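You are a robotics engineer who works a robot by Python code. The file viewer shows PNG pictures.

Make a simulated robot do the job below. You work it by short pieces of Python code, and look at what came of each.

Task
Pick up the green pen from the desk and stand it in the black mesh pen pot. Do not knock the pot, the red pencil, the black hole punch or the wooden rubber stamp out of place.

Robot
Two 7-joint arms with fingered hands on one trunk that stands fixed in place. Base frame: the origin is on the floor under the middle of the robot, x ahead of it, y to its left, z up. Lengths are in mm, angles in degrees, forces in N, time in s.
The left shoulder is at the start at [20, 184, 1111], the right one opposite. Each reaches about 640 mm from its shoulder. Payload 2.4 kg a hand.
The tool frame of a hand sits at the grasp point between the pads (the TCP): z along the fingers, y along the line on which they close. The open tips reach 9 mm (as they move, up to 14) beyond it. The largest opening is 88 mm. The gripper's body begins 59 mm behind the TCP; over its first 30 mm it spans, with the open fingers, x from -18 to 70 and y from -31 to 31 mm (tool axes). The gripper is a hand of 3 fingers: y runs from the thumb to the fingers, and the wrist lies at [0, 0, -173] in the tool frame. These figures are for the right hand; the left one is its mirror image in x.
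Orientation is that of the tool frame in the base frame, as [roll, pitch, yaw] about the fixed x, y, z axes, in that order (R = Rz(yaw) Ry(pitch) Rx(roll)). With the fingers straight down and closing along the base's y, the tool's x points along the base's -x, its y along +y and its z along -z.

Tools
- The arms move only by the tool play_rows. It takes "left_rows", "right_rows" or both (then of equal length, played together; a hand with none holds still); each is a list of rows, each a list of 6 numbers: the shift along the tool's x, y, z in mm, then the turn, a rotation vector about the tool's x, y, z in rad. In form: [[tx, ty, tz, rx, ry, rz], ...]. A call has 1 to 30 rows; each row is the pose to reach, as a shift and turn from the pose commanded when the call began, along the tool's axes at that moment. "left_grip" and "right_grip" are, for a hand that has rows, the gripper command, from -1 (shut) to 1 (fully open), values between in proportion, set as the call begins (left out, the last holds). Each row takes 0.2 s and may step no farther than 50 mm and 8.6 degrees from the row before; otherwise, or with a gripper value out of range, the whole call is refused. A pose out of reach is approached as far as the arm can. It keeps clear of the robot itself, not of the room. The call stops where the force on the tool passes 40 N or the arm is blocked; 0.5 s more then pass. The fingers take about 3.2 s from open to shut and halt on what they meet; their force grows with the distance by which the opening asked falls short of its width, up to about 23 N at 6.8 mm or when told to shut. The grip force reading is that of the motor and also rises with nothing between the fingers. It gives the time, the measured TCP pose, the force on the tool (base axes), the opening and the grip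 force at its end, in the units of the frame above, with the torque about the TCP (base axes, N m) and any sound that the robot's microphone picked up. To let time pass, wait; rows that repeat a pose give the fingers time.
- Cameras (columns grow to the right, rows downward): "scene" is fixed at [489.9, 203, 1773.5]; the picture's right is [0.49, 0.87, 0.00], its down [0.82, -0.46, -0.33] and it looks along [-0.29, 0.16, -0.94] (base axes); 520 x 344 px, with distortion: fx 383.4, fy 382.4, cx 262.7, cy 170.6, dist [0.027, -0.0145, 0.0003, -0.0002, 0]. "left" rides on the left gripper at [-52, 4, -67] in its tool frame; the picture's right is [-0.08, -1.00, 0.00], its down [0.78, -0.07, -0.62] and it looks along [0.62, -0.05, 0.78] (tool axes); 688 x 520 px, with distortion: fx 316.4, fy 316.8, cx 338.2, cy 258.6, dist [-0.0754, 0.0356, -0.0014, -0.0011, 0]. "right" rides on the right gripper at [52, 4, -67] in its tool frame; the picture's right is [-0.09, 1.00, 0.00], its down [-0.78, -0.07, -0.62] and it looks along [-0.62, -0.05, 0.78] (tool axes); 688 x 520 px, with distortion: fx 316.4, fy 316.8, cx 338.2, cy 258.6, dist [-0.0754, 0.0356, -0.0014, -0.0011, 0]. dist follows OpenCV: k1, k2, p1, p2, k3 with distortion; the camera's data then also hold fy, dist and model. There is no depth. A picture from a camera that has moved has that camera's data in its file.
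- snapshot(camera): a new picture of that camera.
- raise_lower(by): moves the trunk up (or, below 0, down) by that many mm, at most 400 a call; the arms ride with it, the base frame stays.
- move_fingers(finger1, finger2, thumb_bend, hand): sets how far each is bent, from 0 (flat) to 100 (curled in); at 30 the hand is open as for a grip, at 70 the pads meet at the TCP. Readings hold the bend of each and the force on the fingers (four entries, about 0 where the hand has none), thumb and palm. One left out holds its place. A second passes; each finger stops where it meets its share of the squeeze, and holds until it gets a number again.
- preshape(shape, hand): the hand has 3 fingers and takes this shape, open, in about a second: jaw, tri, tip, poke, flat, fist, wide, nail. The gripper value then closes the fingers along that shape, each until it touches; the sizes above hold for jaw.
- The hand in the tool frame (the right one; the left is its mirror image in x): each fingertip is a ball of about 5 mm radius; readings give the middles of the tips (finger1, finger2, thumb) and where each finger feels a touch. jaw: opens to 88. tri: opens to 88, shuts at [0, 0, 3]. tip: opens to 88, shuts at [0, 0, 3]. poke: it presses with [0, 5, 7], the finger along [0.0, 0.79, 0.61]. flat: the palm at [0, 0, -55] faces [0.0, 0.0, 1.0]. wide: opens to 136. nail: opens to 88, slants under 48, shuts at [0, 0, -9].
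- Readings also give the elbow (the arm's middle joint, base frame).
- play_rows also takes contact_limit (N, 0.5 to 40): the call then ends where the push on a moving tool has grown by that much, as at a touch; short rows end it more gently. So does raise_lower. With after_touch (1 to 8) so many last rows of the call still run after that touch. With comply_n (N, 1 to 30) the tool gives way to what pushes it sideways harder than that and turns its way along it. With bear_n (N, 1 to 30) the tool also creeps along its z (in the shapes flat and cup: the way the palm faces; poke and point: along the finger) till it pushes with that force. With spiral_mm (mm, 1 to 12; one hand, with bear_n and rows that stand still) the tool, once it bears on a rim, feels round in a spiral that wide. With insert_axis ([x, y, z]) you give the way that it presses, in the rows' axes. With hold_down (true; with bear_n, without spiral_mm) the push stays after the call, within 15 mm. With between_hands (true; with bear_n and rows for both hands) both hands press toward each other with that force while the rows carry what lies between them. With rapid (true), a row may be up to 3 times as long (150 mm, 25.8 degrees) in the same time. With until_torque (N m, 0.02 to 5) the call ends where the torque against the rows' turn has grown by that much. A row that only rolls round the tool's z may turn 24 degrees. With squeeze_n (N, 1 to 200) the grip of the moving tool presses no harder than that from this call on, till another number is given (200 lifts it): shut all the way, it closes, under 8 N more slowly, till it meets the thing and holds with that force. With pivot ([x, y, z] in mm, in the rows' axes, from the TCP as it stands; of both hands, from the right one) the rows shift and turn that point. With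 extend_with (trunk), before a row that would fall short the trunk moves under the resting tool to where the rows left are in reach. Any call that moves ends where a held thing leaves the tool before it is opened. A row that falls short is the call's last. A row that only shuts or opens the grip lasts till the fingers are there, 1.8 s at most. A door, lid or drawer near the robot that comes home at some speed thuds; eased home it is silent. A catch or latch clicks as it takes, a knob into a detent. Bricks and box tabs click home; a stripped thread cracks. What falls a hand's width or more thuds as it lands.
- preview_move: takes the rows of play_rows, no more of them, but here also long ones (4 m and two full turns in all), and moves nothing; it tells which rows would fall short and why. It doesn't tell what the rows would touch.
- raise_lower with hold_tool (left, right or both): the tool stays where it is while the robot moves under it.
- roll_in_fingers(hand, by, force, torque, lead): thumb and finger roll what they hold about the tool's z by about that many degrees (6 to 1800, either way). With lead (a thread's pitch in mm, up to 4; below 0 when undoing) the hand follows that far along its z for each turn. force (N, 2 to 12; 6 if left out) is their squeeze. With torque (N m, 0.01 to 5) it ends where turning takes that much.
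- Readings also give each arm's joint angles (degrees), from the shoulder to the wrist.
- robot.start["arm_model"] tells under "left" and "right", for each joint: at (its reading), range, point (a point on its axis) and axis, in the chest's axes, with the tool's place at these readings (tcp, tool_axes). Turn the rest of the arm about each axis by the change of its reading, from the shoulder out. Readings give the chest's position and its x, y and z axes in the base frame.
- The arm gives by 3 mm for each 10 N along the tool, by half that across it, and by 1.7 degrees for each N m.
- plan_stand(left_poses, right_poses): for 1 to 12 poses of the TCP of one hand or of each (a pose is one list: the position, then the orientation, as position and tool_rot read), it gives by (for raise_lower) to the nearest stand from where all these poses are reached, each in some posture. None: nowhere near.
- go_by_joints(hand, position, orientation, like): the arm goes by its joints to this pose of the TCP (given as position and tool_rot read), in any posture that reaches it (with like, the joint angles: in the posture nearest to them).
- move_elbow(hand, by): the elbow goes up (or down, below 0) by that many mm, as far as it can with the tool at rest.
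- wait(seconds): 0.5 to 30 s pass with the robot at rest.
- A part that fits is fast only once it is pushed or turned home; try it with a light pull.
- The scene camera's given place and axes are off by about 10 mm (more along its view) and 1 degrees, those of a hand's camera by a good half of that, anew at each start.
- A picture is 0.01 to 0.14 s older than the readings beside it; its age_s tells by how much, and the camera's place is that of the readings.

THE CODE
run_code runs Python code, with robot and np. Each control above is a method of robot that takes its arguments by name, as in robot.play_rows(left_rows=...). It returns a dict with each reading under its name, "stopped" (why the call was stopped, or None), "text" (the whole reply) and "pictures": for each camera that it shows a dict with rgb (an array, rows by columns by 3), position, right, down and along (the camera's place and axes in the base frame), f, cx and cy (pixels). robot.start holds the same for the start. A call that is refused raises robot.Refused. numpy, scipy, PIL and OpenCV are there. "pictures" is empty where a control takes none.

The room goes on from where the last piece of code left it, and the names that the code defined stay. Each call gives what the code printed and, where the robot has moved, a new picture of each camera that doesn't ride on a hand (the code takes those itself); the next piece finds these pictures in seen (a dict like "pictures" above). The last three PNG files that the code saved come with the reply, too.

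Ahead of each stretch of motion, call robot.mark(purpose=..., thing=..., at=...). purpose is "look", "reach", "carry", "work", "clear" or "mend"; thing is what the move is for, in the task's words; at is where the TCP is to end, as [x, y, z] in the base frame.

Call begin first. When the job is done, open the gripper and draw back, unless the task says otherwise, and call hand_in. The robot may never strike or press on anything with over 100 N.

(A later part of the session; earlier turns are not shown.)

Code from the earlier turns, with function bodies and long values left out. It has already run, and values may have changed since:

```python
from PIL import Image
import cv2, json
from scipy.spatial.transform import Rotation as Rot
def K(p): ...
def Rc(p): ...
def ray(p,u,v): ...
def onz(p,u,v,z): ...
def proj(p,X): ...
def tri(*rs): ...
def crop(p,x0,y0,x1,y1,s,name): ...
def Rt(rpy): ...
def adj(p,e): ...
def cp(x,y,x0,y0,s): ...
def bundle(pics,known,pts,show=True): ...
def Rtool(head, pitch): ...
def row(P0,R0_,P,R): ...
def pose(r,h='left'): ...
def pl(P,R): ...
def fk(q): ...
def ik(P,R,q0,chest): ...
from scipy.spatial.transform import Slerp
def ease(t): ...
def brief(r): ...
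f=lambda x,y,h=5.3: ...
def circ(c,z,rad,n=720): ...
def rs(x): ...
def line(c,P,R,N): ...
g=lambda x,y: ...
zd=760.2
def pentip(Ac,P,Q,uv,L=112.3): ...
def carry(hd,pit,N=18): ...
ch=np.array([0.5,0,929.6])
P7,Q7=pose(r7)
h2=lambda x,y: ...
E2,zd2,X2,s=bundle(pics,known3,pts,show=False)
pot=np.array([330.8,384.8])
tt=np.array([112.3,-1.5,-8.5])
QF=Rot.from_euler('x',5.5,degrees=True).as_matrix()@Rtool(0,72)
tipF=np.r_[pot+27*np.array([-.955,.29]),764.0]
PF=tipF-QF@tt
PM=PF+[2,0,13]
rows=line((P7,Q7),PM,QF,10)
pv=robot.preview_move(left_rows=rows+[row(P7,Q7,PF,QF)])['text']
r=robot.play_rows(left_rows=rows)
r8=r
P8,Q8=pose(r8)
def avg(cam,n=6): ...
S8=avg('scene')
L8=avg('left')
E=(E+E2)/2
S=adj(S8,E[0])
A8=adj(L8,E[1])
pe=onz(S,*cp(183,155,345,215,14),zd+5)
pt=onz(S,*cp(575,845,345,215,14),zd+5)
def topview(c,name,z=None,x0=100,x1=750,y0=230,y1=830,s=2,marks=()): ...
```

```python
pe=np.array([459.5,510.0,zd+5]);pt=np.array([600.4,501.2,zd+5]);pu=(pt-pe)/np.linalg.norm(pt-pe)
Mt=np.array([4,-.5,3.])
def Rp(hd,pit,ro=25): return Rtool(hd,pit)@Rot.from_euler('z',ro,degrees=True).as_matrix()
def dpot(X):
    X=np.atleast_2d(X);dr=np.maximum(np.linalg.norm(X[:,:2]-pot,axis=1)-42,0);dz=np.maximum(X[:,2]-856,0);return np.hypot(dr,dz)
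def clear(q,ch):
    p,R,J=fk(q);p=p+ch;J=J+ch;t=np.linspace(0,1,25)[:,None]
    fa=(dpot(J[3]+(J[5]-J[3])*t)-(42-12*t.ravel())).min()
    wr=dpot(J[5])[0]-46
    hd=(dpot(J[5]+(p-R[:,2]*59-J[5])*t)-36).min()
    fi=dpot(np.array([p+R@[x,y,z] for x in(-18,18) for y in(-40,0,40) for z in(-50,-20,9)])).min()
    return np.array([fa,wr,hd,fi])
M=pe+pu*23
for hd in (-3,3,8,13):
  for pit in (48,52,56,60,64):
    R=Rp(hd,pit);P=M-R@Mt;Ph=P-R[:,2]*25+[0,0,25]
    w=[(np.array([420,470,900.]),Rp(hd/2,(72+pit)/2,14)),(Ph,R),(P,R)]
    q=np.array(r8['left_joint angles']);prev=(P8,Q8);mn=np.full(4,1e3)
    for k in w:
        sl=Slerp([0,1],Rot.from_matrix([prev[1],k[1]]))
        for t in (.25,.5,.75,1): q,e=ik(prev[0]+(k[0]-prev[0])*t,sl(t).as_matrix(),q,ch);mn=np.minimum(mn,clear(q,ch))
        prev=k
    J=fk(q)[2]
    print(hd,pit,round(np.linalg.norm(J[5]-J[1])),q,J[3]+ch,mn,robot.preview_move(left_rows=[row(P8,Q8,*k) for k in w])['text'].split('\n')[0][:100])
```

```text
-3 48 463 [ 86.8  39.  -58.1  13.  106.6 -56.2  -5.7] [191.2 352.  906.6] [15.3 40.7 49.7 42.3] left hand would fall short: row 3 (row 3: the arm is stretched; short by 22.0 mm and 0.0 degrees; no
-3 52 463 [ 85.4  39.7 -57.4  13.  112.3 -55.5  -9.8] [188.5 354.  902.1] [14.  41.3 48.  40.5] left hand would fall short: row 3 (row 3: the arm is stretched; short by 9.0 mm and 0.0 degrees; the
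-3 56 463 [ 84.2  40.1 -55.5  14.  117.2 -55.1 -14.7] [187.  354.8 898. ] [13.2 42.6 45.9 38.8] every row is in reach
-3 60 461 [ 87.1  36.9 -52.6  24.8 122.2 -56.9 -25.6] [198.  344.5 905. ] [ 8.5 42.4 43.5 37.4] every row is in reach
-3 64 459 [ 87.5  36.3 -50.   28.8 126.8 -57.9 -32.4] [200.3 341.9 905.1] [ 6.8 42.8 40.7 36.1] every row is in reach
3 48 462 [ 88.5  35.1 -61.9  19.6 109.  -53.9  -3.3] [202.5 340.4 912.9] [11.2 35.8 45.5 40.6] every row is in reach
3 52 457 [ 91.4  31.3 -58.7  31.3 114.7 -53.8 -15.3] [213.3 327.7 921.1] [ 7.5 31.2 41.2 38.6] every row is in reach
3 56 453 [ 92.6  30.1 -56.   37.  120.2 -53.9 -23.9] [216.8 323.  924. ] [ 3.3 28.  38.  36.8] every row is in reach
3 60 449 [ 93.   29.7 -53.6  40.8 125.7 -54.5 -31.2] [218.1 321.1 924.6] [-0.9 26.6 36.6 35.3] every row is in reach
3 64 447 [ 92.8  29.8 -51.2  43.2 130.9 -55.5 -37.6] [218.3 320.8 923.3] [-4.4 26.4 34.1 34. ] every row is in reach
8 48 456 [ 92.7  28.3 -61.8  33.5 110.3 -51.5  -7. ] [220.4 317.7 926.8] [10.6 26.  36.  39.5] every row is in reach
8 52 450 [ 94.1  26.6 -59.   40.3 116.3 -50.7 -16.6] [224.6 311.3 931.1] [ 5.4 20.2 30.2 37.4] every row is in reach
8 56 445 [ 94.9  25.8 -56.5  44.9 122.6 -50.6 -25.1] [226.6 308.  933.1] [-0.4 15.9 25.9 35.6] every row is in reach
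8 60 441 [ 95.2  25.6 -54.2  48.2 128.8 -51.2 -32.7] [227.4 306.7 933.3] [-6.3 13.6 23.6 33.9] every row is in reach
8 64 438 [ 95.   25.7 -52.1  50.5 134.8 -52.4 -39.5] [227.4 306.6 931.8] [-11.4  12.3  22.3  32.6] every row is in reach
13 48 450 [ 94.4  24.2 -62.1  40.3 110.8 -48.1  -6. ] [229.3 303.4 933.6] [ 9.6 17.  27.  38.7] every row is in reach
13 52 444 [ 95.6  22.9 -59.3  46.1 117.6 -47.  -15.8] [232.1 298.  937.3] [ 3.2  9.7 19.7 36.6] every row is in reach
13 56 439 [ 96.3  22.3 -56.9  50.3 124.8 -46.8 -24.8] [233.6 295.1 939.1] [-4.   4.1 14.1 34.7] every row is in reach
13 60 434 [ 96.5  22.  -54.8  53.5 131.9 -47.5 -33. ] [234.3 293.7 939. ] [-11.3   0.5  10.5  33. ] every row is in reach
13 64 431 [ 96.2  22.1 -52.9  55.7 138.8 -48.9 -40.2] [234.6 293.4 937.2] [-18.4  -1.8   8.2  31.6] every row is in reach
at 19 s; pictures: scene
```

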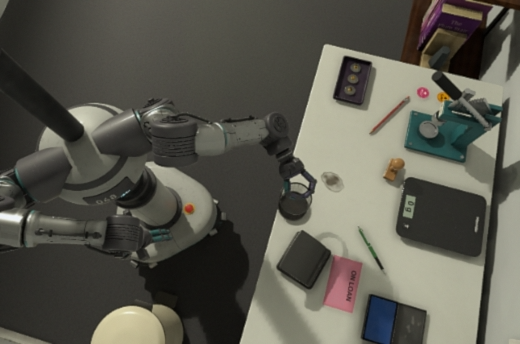

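```python
QP=Rp(5,52);PP=M-QP@Mt;PH=PP-QP[:,2]*14+[0,0,30]
sl=Slerp([0,1],Rot.from_matrix([Q8,QP]));C1=np.array([425,485,925.]);w=[];N=12
q=np.array(r8['left_joint angles'])
for i in range(1,N+1):
    t=ease(i/N);k=((1-t)**2*P8+2*t*(1-t)*C1+t*t*PH,sl(t).as_matrix());w.append(k)
    q,e=ik(*k,q,ch);c=clear(q,ch);print(k[0],c)
    assert c.min()>25
rows=[row(P8,Q8,*k) for k in w];pv=robot.preview_move(left_rows=rows)['text'];print(pv);assert pv.startswith('every')
robot.mark(purpose='mend',thing='green pen',at=[float(v) for v in PP])
robot.preshape(shape='jaw',hand='left')
r=robot.play_rows(left_rows=rows,left_grip=-0.66,squeeze_n=10);brief(r);r9=r;print(PH)
L9=robot.snapshot(camera='left')['pictures']['left'];Image.fromarray(L9['rgb']).resize((1376,1040),Image.BICUBIC).save('a.png')
S9=avg('scene',3);crop(S9,130,80,410,290,5,'b.png')
```

```text
[365.2 390.4 953.8] [145.5 129.5  80.2  77.1]
[371.9 400.8 950.1] [141.7 125.7  77.6  72.5]
[381.9 415.5 943.5] [136.2 120.2  72.7  65.3]
[394.  432.4 933.6] [129.3 113.3  65.   57.4]
[407.4 449.7 920.2] [121.  105.   57.4  52.7]
[421.1 465.7 903.4] [111.1  95.1  52.4  47.9]
[434.3 479.4 884. ] [98.9 83.9 51.  44.6]
[446.4 490.1 863.2] [84.3 72.1 51.3 50.7]
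[456.6 497.8 842.9] [69.  61.  50.7 62.5]
[464.6 502.8 825.4] [55.2 51.9 49.5 71.7]
[469.7 505.5 813.2] [45.3 46.1 48.2 77.3]
[471.6 506.4 808.7] [41.5 44.  47.6 79.3]
every row is in reach
left fingertips at the last pose, as now bent (base frame): [[469.0, 504.0, 821.0], [460.0, 509.0, 809.0], [462.0, 502.0, 814.0]]
stopped None
time_s 22.9
left_position [470.2, 506.3, 807.6]
left_tool_rot [151.3, 45.8, 147.7]
left_wrist_force [0.0, 1.2, 0.4]
left_ft_torque [0.01, 0.03, -0.02]
left_grip_width 13.6
left_grip_force 0.2
left_shape jaw
left_bend [63.0, 64.0, 64.0]
left_finger forces [0.0, 0.0, 0.0, 0.0, 0.1, 0.0]
left_fingertips [[-7.9, 12.0, 1.9], [7.7, 12.5, 2.7], [0.1, -14.0, 3.4]]
left_joint angles [102.8, 25.4, -60.2, 48.0, 112.0, -56.6, -20.6]
left_elbow [225.0, 311.0, 964.1]
chest position [0.6, 0.5, 930.0]
["left joints allow a turn about the tool's z of: [160.0, -190.0]"]
[471.6 506.4 808.7]
at 23 s; pictures: scene, a.png, b.png
```

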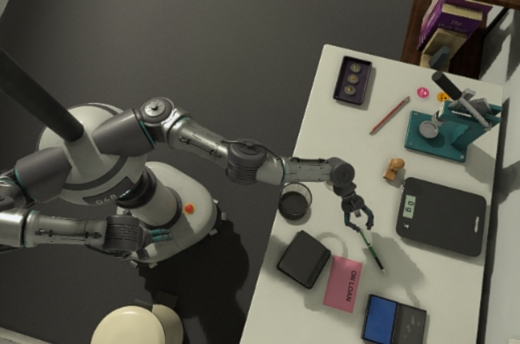

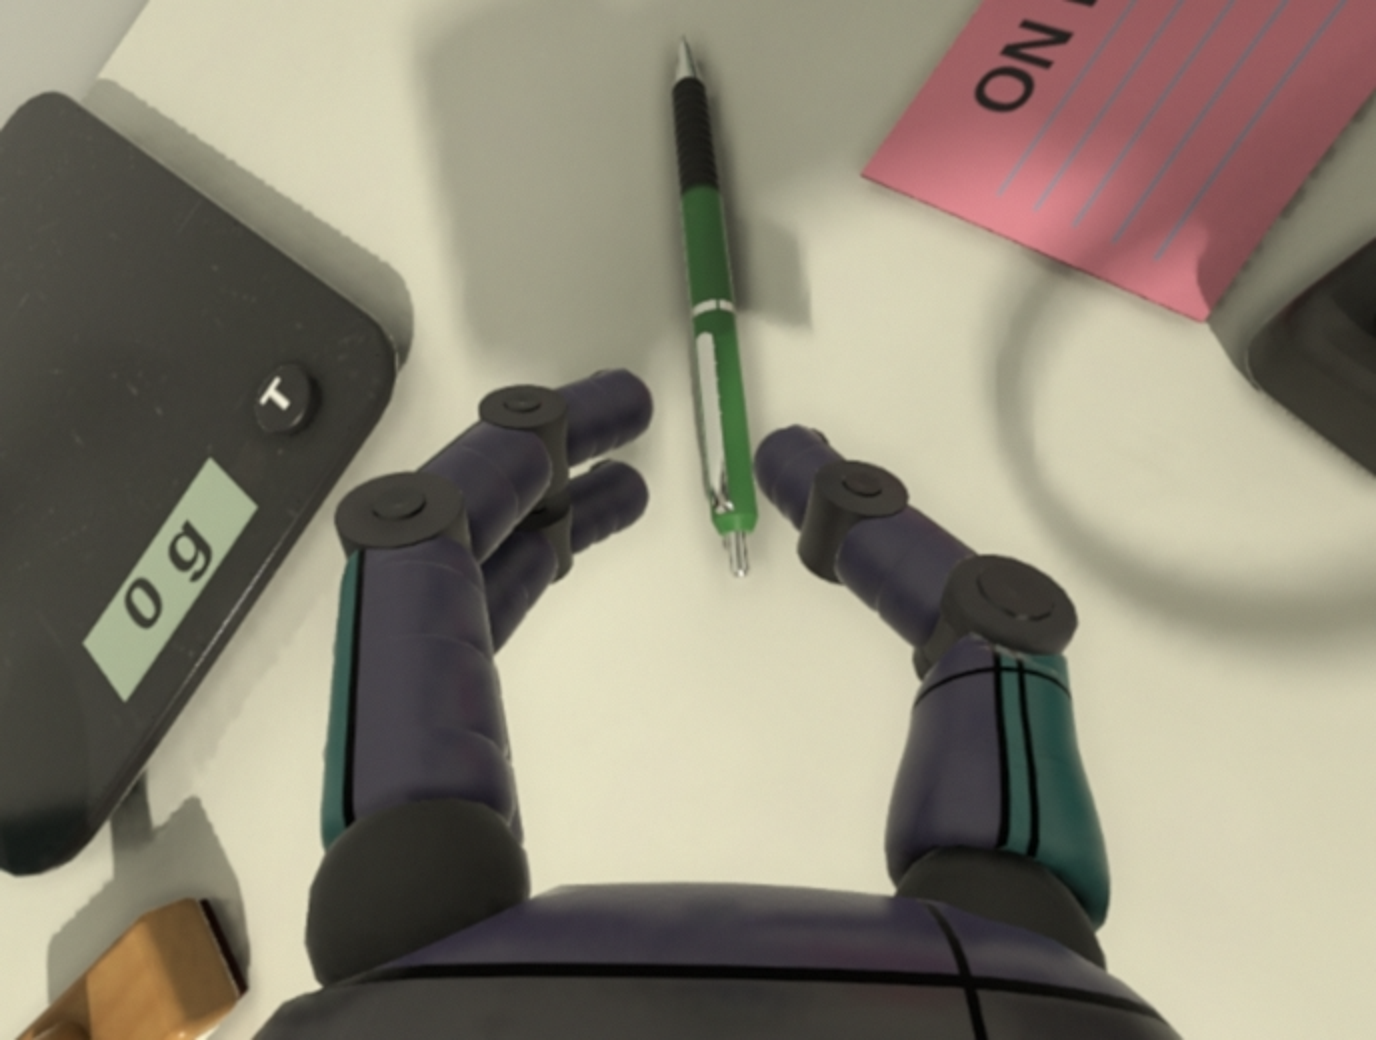

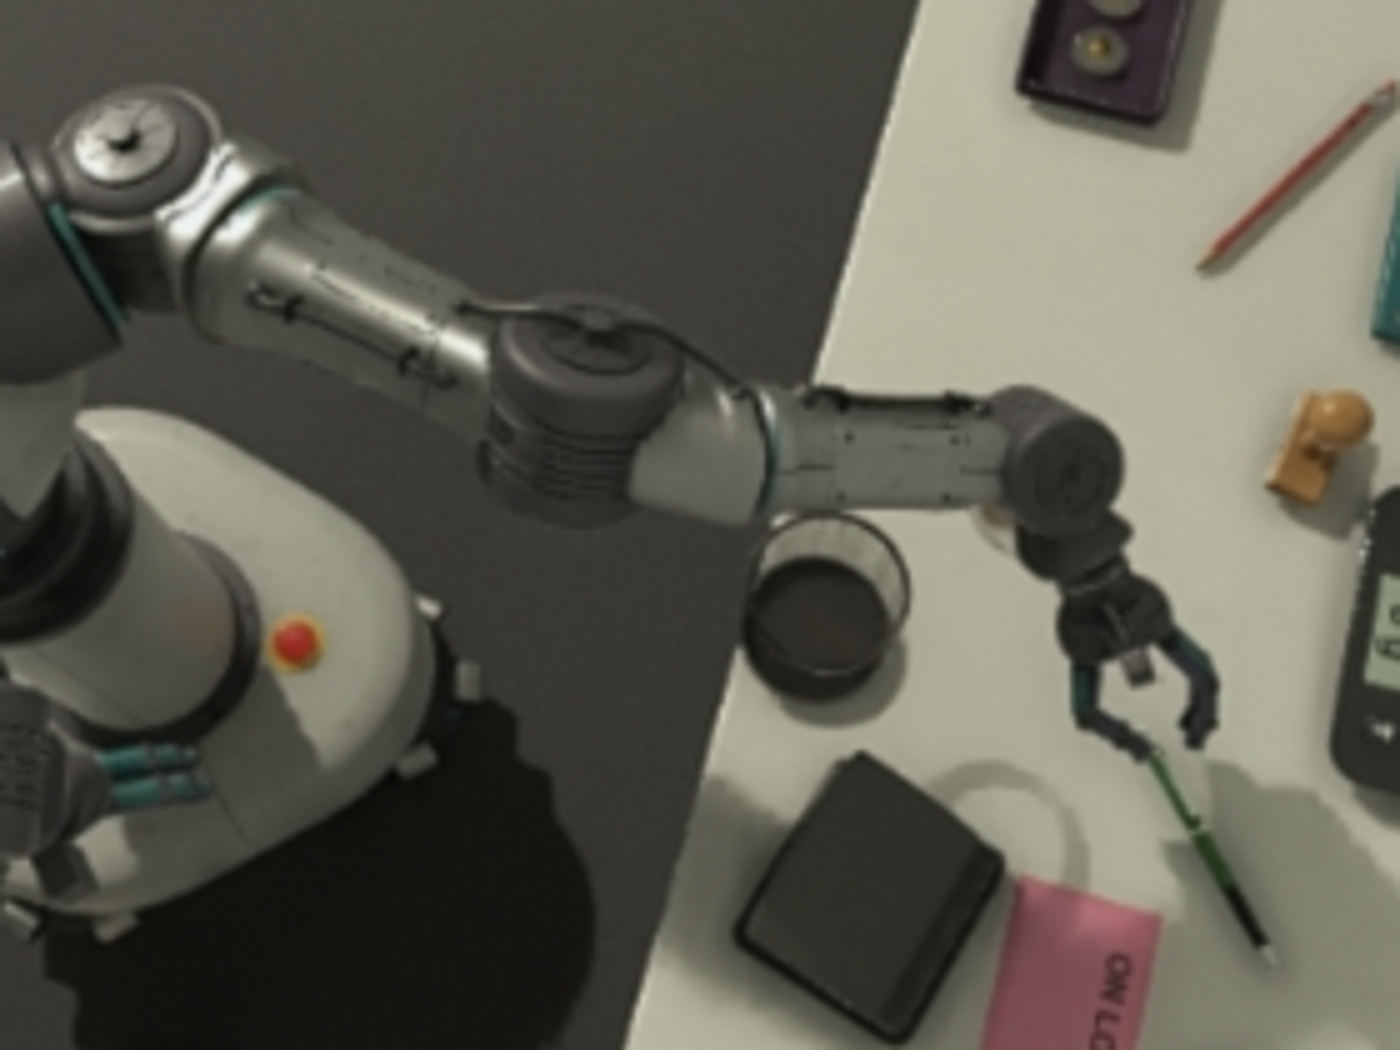

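```python
P9,Q9=pose(r9);A9=adj(L9,E[1])
for n,xy in dict(tip=(684,36),ring=(714,310),sh=(734,515),end=(739,574)).items(): print(n,onz(A9,*h2(*xy),zd+5))
print('note',onz(A9,*h2(861,177),zd),'dia',np.linalg.norm(onz(A9,*h2(693,314),zd+5)-onz(A9,*h2(735,308),zd+5)))
def intool(Ac,P,Q,uv,x):
    o,d=ray(Ac,*uv);o=Q.T@(o-P);d=Q.T@d;return o+d*(x-o[0])/d[0]
J={n:intool(A9,P9,Q9,h2(*xy),x) for n,xy,x in [('tball',(794,464),0),('tdist',(862,488),-7),('tmid',(1010,602),-8),('f1ball',(617,406),-8),('f2ball',(613,496),8),('fdist',(523,407),-15),('fmid',(399,508),-16)]}
print(J)
dn=QP.T@[0,0,-1];print('down',np.round(dn,3).tolist());rr=np.hypot(dn[1],dn[2])
print('tball',J['tball']@dn+5,'f2',J['f2ball']@dn+5,'f1',J['f1ball']@dn+5,'tdist',(J['tdist']*[-1,1,1])@dn+6*rr,'tmid',(J['tmid']*[-1,1,1])@dn+7*rr,'fdist',(J['fdist']*[-1,1,1])@dn+5.5*rr,'fmid',(J['fmid']*[-1,1,1])@dn+6.5*rr)
q,e=ik(PP,QP,np.array(r9['left_joint angles']),ch);print(q,clear(q,ch))
crop(L9,220,150,480,320,5,'a.png')
```

```text
tip [601.2 501.6 765.2]
ring [521.  505.6 765.2]
sh [473.5 508.3 765.2]
end [461.2 509.1 765.2]
note [547.7 467.4 760.2] dia 9.725126189826515
{'tball': array([  0. , -15.5,   5.2]), 'tdist': array([ -7. , -20.8,  -9.7]), 'tmid': array([ -8. , -31.9, -29.5]), 'f1ball': array([-8. , 11.2,  4.7]), 'f2ball': array([ 8. , 11.6,  4.9]), 'fdist': array([-15. ,  21. ,  -9.4]), 'fmid': array([-16. ,  27.9, -30.2])}
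down [0.714, -0.333, 0.616]
tball 13.391197326442658 f2 9.879860883704596 f1 -1.5290357404146722 tdist 10.162163309013136 tmid 3.0581629464082045 fdist 1.792743232534686 fmid -11.892207675723348
[ 93.4  29.6 -57.   35.5 113.5 -52.  -16.6] [ 7.2 26.7 36.7 87.7]
at 23 s; pictures: a.png
```

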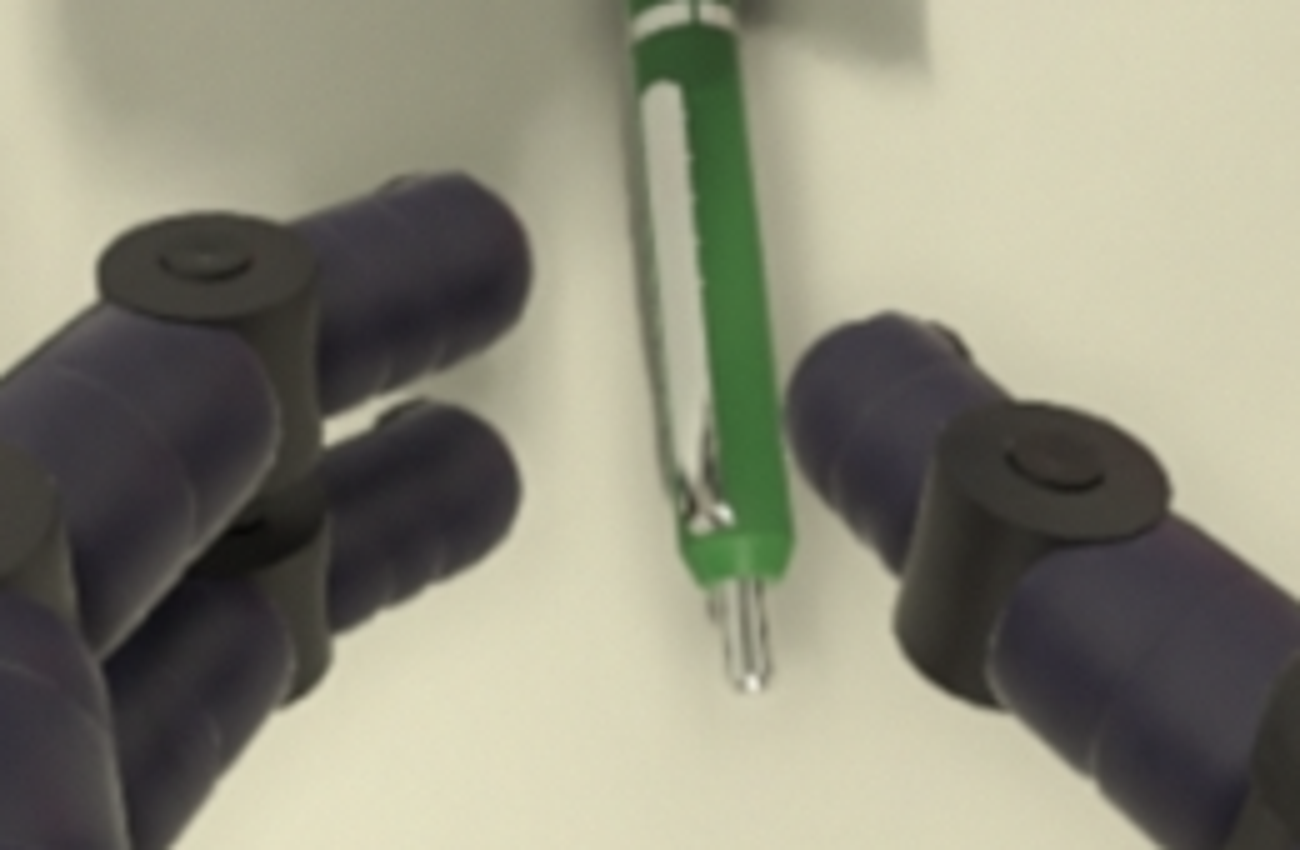

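```python
M=np.array([485.5,507.6,765.3]);Mt=np.array([4,-1.3,3.5]);PP=M-QP@Mt
robot.mark(purpose='mend',thing='green pen',at=[float(v) for v in PP])
r=robot.move_elbow(hand='left',by=40);brief(r)
Pc,Qc=pose(r);q,e=ik(PP,QP,np.array(r['left_joint angles']),ch);c=clear(q,ch);print(q,c);assert c.min()>12
rows=line((Pc,Qc),PP+[0,0,7],QP,5)
r=robot.play_rows(left_rows=rows);brief(r);r10=r;print(PP)
P10,Q10=pose(r10);print(P10+Q10@Mt,clear(r['left_joint angles'],ch))
L10=robot.snapshot(camera='left')['pictures']['left'];Image.fromarray(L10['rgb']).resize((1376,1040),Image.BICUBIC).save('a.png');crop(L10,220,150,480,320,5,'b.png')
```

```text
stopped None
time_s 23.9
left_position [472.0, 506.6, 809.9]
left_tool_rot [151.4, 45.5, 147.5]
left_wrist_force [0.2, 0.4, 0.3]
left_ft_torque [0.0, 0.02, 0.0]
left_grip_width 13.6
left_grip_force 0.1
left_shape jaw
left_bend [63.0, 64.0, 64.0]
left_finger forces [0.1, 0.0, 0.0, 0.2, 0.1, 0.0]
left_fingertips [[-7.9, 12.0, 1.9], [7.7, 12.5, 2.7], [0.1, -14.0, 3.4]]
left_joint angles [113.6, 33.6, -35.9, 47.6, 83.4, -43.3, -22.2]
left_elbow [204.1, 326.3, 987.4]
chest position [-0.2, 0.0, 928.9]
[]
[ 99.5  36.  -31.8  33.1  85.3 -42.8 -16.7] [13.2 27.1 37.1 89.6]
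stopped None
time_s 25.3
left_position [485.6, 506.6, 775.9]
left_tool_rot [151.6, 45.6, 147.7]
left_wrist_force [0.0, 0.6, -0.9]
left_ft_torque [0.0, 0.01, 0.02]
left_grip_width 13.6
left_grip_force 0.0
left_shape jaw
left_bend [63.0, 64.0, 64.0]
left_finger forces [0.0, 0.0, 0.1, 0.0, 0.0, 0.0]
left_fingertips [[-7.9, 12.0, 1.9], [7.7, 12.5, 2.7], [0.1, -14.0, 3.4]]
left_joint angles [101.6, 35.7, -31.8, 35.1, 84.3, -42.6, -17.2]
left_elbow [208.5, 337.0, 948.8]
chest position [0.0, -0.1, 929.0]
["left joints allow a turn about the tool's z of: [150.0, -190.0]"]
[485.4 507.1 770.7]
[485.7 507.1 770.5] [18.4 28.2 38.1 88.8]
at 25 s; pictures: scene, a.png, b.png
```

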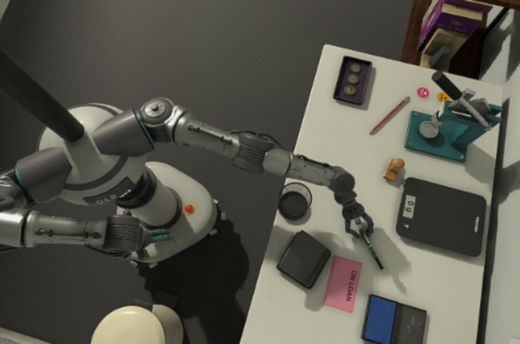

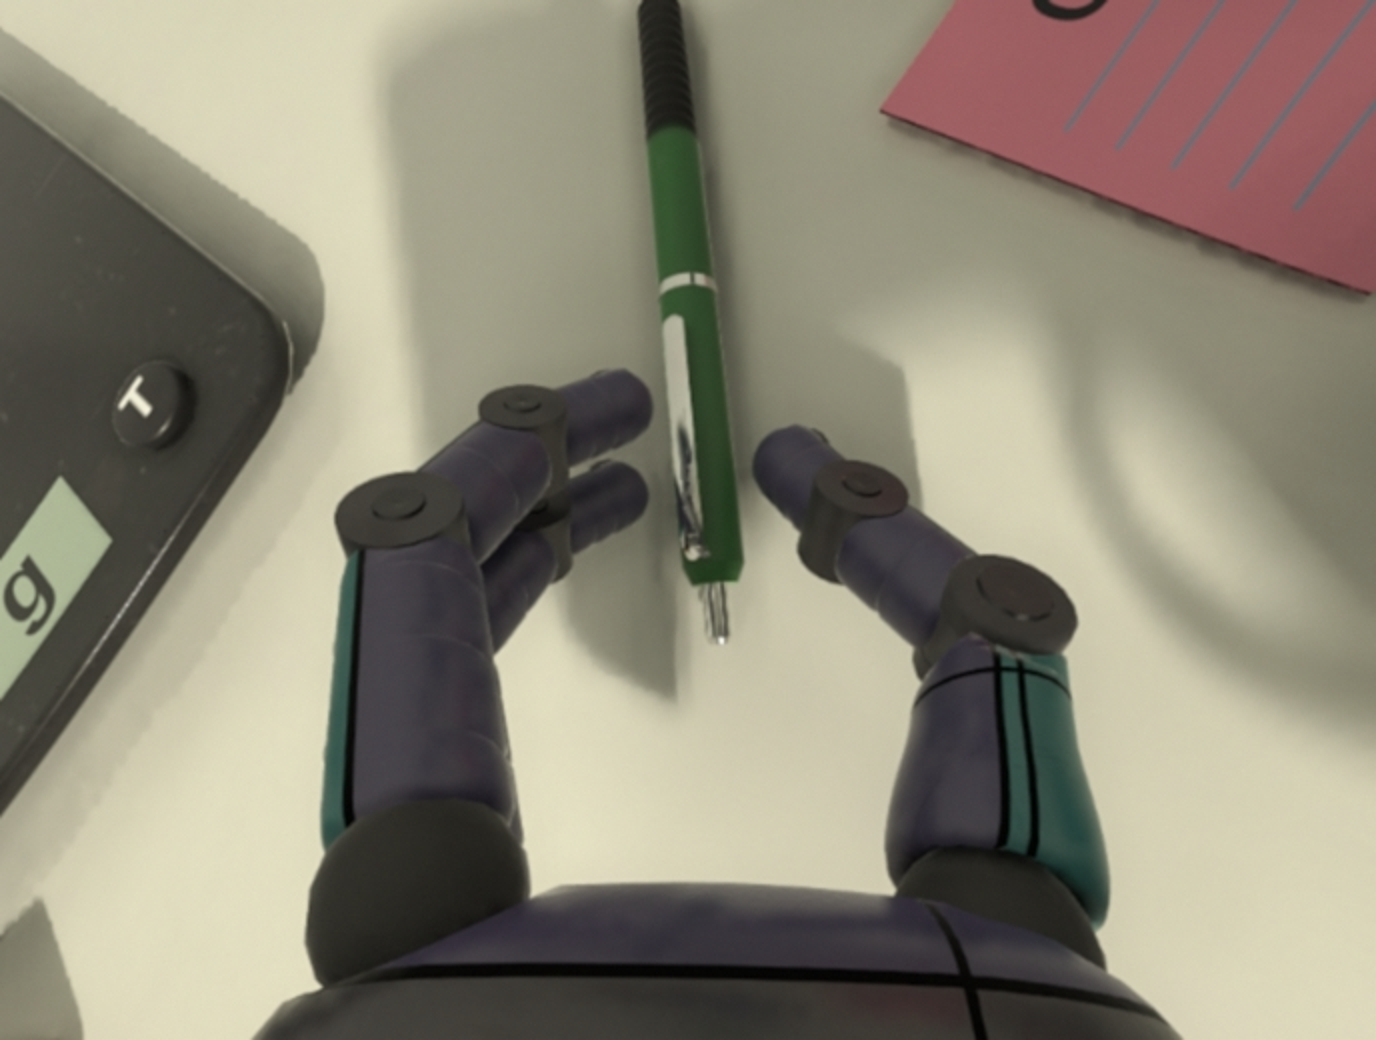

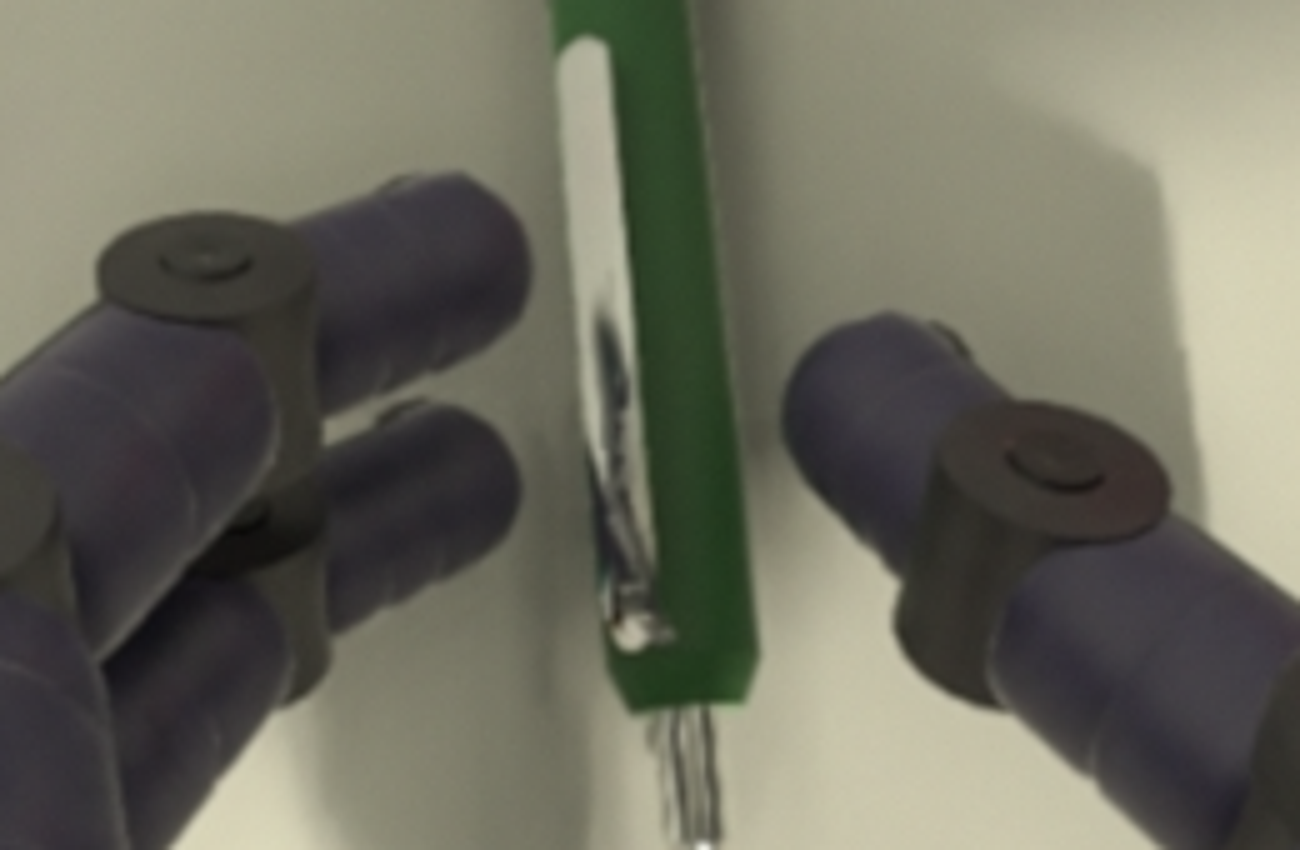

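```python
def wrow(Q,d): return list(map(float,np.r_[Q.T@np.array(d,float),0,0,0]))
r=robot.play_rows(left_rows=[wrow(Q10,[0,0,-z]) for z in (1.5,2.7,3.6,4.4,5.1,5.8,6.5,7.2,7.9)],contact_limit=2);brief(r);r11=r
P11,Q11=pose(r11);print(P11+Q11@Mt,clear(r['left_joint angles'],ch),P11+np.array(r['left_fingertips'])@Q11.T)
L11=robot.snapshot(camera='left')['pictures']['left'];crop(L11,220,150,480,340,5,'b.png')
```

```text
stopped stopped in row 5 (left hand): the force on the tool changed by as much as was asked; the commanded pose now lies on the row's line, as far along as the tool got
time_s 26.8
left_position [486.1, 507.4, 772.1]
left_tool_rot [151.6, 45.6, 147.7]
left_wrist_force [-0.4, -0.2, 0.3]
left_ft_torque [0.02, 0.01, 0.0]
left_grip_width 15.6
left_grip_force 0.0
left_shape jaw
left_bend [63.0, 64.0, 62.0]
left_finger forces [0.0, 0.1, 0.1, 0.1, 0.1, 0.1]
left_fingertips [[-7.9, 12.0, 1.9], [7.7, 12.5, 2.7], [-0.6, -12.6, 1.7]]
left_joint angles [100.7, 36.0, -31.3, 34.2, 84.4, -42.6, -17.1]
left_elbow [206.5, 339.0, 941.2]
chest position [-0.1, 0.0, 929.0]
["left joints allow a turn about the tool's z of: [150.0, -190.0]", "stopped in row 5 (left hand): the force on the tool changed by as much as was asked; the commanded pose now lies on the row's line, as far along as the tool got"]
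[486.2 507.9 766.7] [16.1 27.7 37.7 89.1] [[494.5 515.7 780.6]
 [486.  522.  769.1]
 [485.5 495.6 767.3]]
at 27 s; pictures: scene, b.png
```

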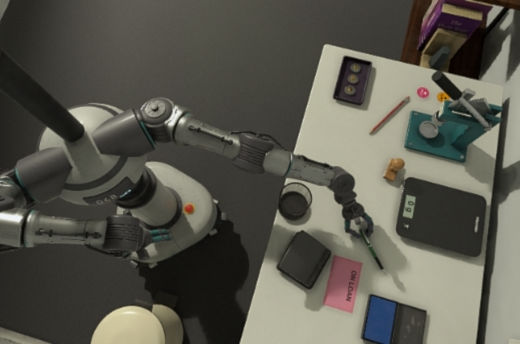

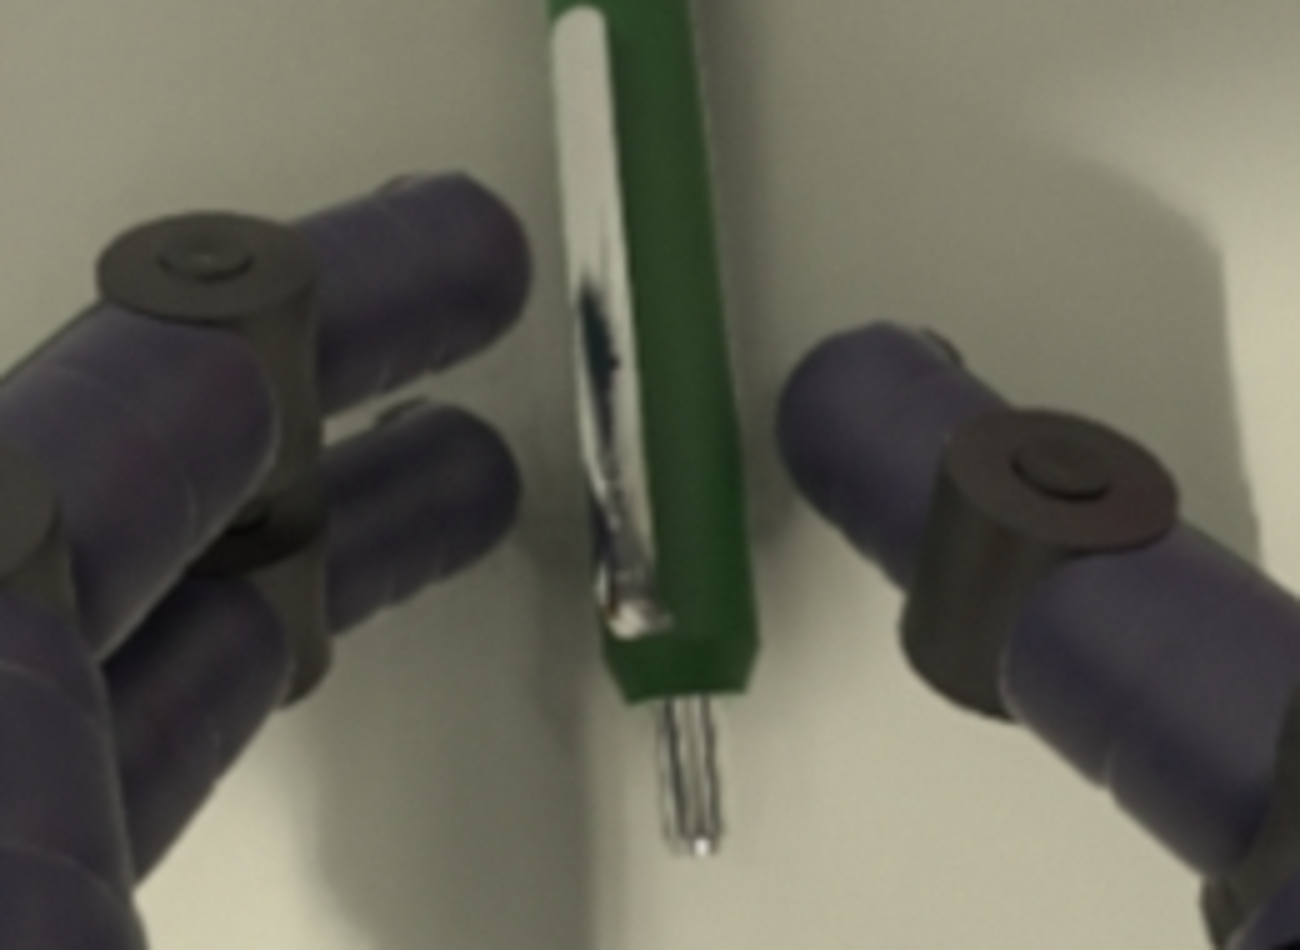

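```python
r=robot.play_rows(left_rows=[wrow(Q11,[0,-.3*min(z,1),-z]) for z in (.5,1.1,1.7,2.2,2.4,2.4)],left_grip=-1,squeeze_n=3.5);brief(r);r12=r
P12,Q12=pose(r12);print(P12+Q12@Mt,P12+np.array(r['left_fingertips'])@Q12.T)
if r.get('left_touch'): print([P12+Q12@np.array(t) for t in r['left_touch'] if t])
L12=robot.snapshot(camera='left')['pictures']['left'];crop(L12,220,150,480,340,5,'b.png');Image.fromarray(L12['rgb']).resize((1376,1040),Image.BICUBIC).save('a.png')
```

```text
stopped None
time_s 28.7
left_position [484.6, 505.4, 773.1]
left_tool_rot [151.4, 45.6, 147.6]
left_wrist_force [0.9, 0.5, 4.0]
left_ft_torque [0.01, -0.01, -0.01]
left_grip_width 2.2
left_grip_force 3.8
left_shape jaw
left_bend [72.0, 68.0, 68.0]
left_finger forces [0.3, 3.5, 0.0, 0.1, 3.2, 0.0]
left_fingertips [[-7.9, 2.6, 1.4], [7.9, 7.1, 3.9], [-0.4, -6.1, 2.3]]
left_touch [None, [6.9, 4.1, 4.6], [2.8, -3.8, 3.8]]
left_joint angles [101.3, 35.8, -31.1, 35.5, 84.6, -42.2, -18.2]
left_elbow [208.8, 336.5, 945.4]
chest position [-0.2, -0.2, 929.0]
["left joints allow a turn about the tool's z of: [150.0, -190.0]"]
[484.8 505.9 767.7] [[490.8 504.9 778.8]
 [484.3 515.2 767.4]
 [485.5 499.8 769.9]]
[array([484.9, 512.1, 766.7]), array([485.2, 503.2, 767.5])]
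at 29 s; pictures: scene, b.png, a.png
```

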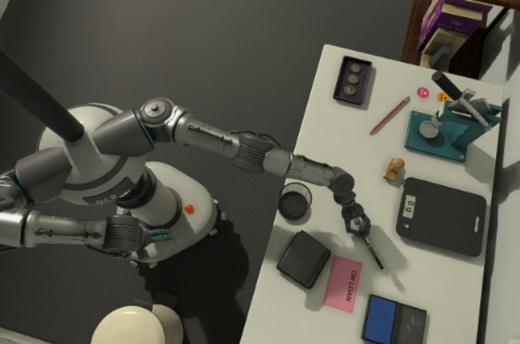

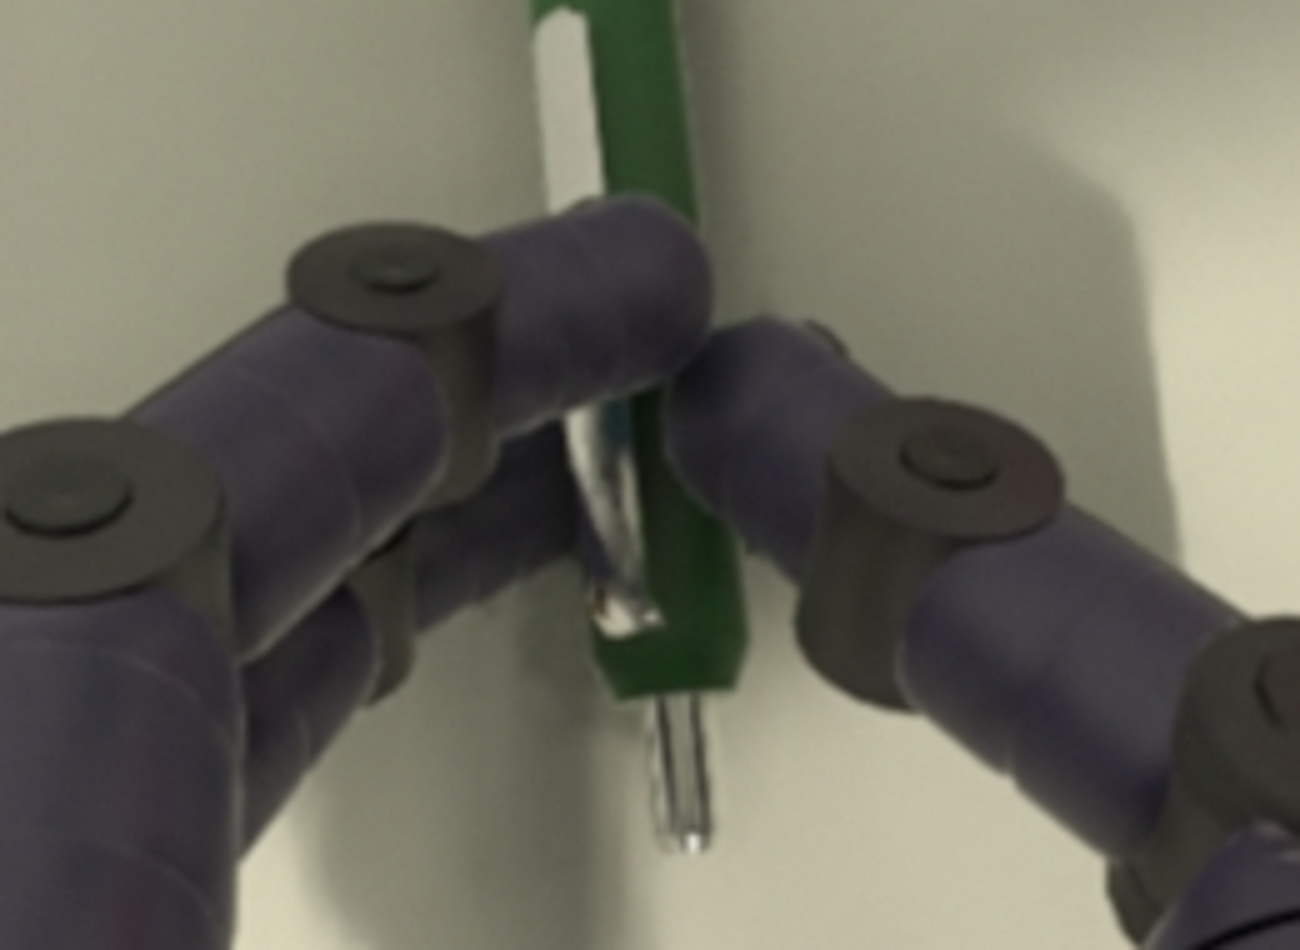

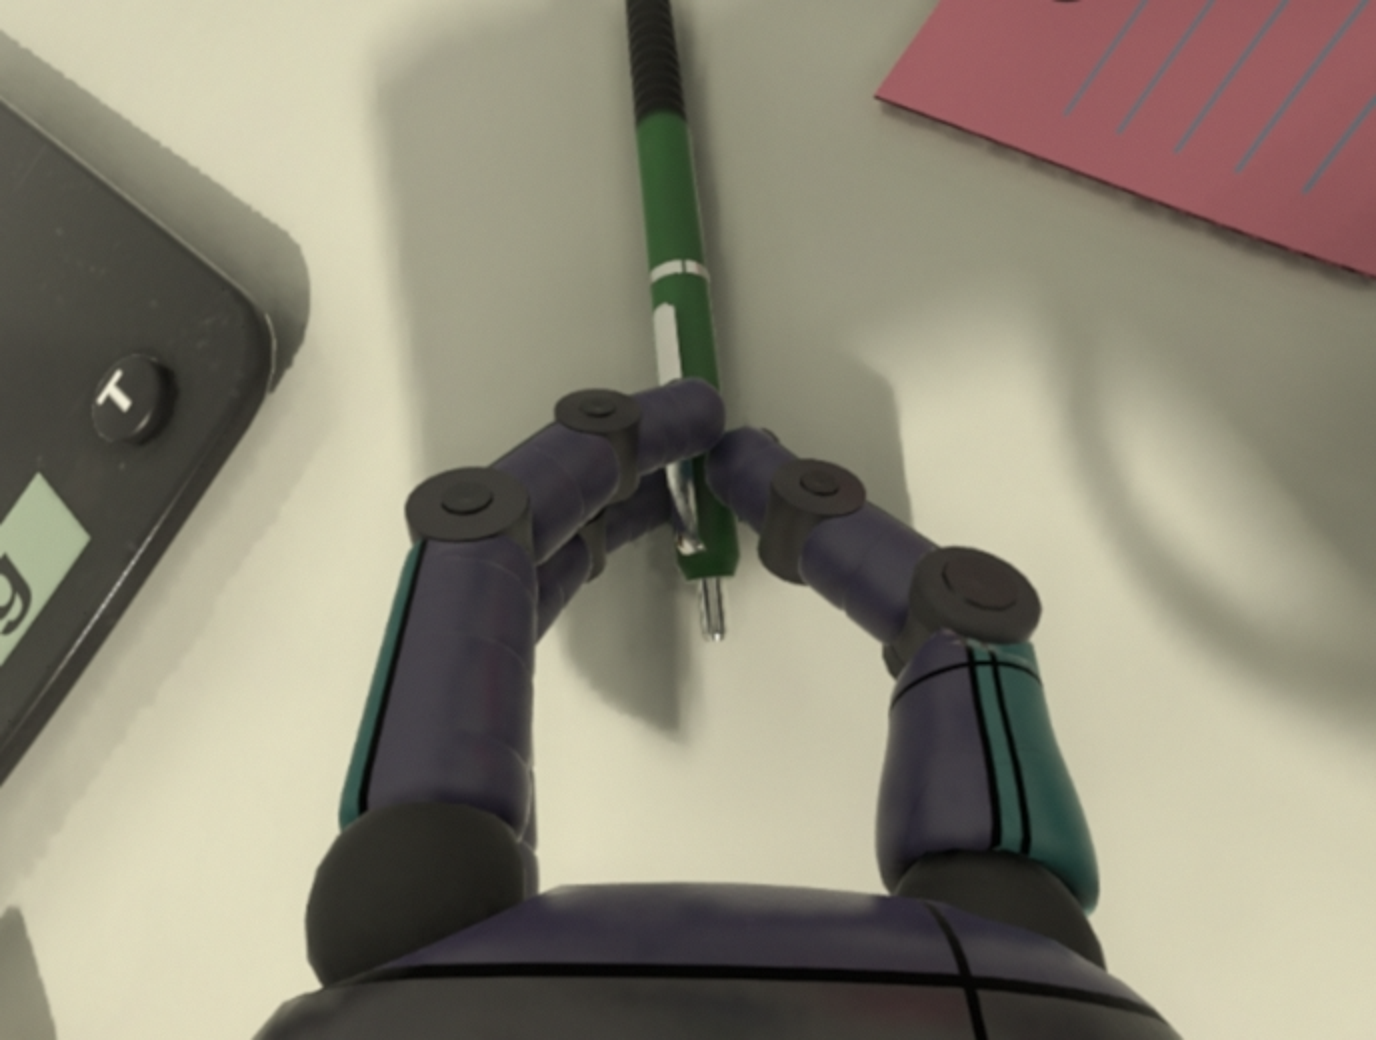

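```python
def rep(r):
    brief(r);P,Q=pose(r);print('M',P+Q@Mt,'tips',P+np.array(r['left_fingertips'])@Q.T,'clear',clear(r['left_joint angles'],ch))
    if r.get('left_touch'): print([P+Q@np.array(t) for t in r['left_touch'] if t])
    L=robot.snapshot(camera='left')['pictures']['left'];crop(L,220,150,480,340,5,'b.png');Image.fromarray(L['rgb']).resize((1376,1040),Image.BICUBIC).save('a.png')
    return P,Q,L
r13=robot.play_rows(left_rows=[wrow(Q12,[0,0,-z]) for z in (1,2,3,4,4.6)],contact_limit=10)
P13,Q13,L13=rep(r13)
```

```text
stopped None
time_s 29.9
left_position [484.2, 505.6, 771.1]
left_tool_rot [151.2, 45.9, 147.4]
left_wrist_force [1.2, -1.2, 9.3]
left_ft_torque [0.07, -0.03, -0.03]
left_grip_width 2.8
left_grip_force 3.7
left_shape jaw
left_bend [72.0, 67.0, 69.0]
left_finger forces [2.3, 4.8, 0.0, 0.0, 5.0, 0.1]
left_fingertips [[-7.9, 2.6, 1.4], [8.2, 9.2, 4.2], [-0.4, -6.1, 2.3]]
left_touch [[-4.8, 5.2, 6.5], [7.3, 5.8, 5.5], [2.1, -3.4, 2.7]]
left_joint angles [100.8, 36.0, -30.5, 35.1, 84.9, -42.0, -18.6]
left_elbow [207.1, 337.6, 942.2]
chest position [-0.5, -0.5, 929.1]
["left joints allow a turn about the tool's z of: [150.0, -190.0]"]
M [484.4 506.1 765.7] tips [[490.4 505.1 776.8]
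 [484.4 517.5 765.7]
 [485.1 500.  767.9]] clear [13.9 25.7 35.7 88.5]
[array([493.1, 509. , 772.3]), array([485.3, 514.1, 764.4]), array([484.5, 503.4, 766.8])]
at 30 s; pictures: scene, b.png, a.png
```

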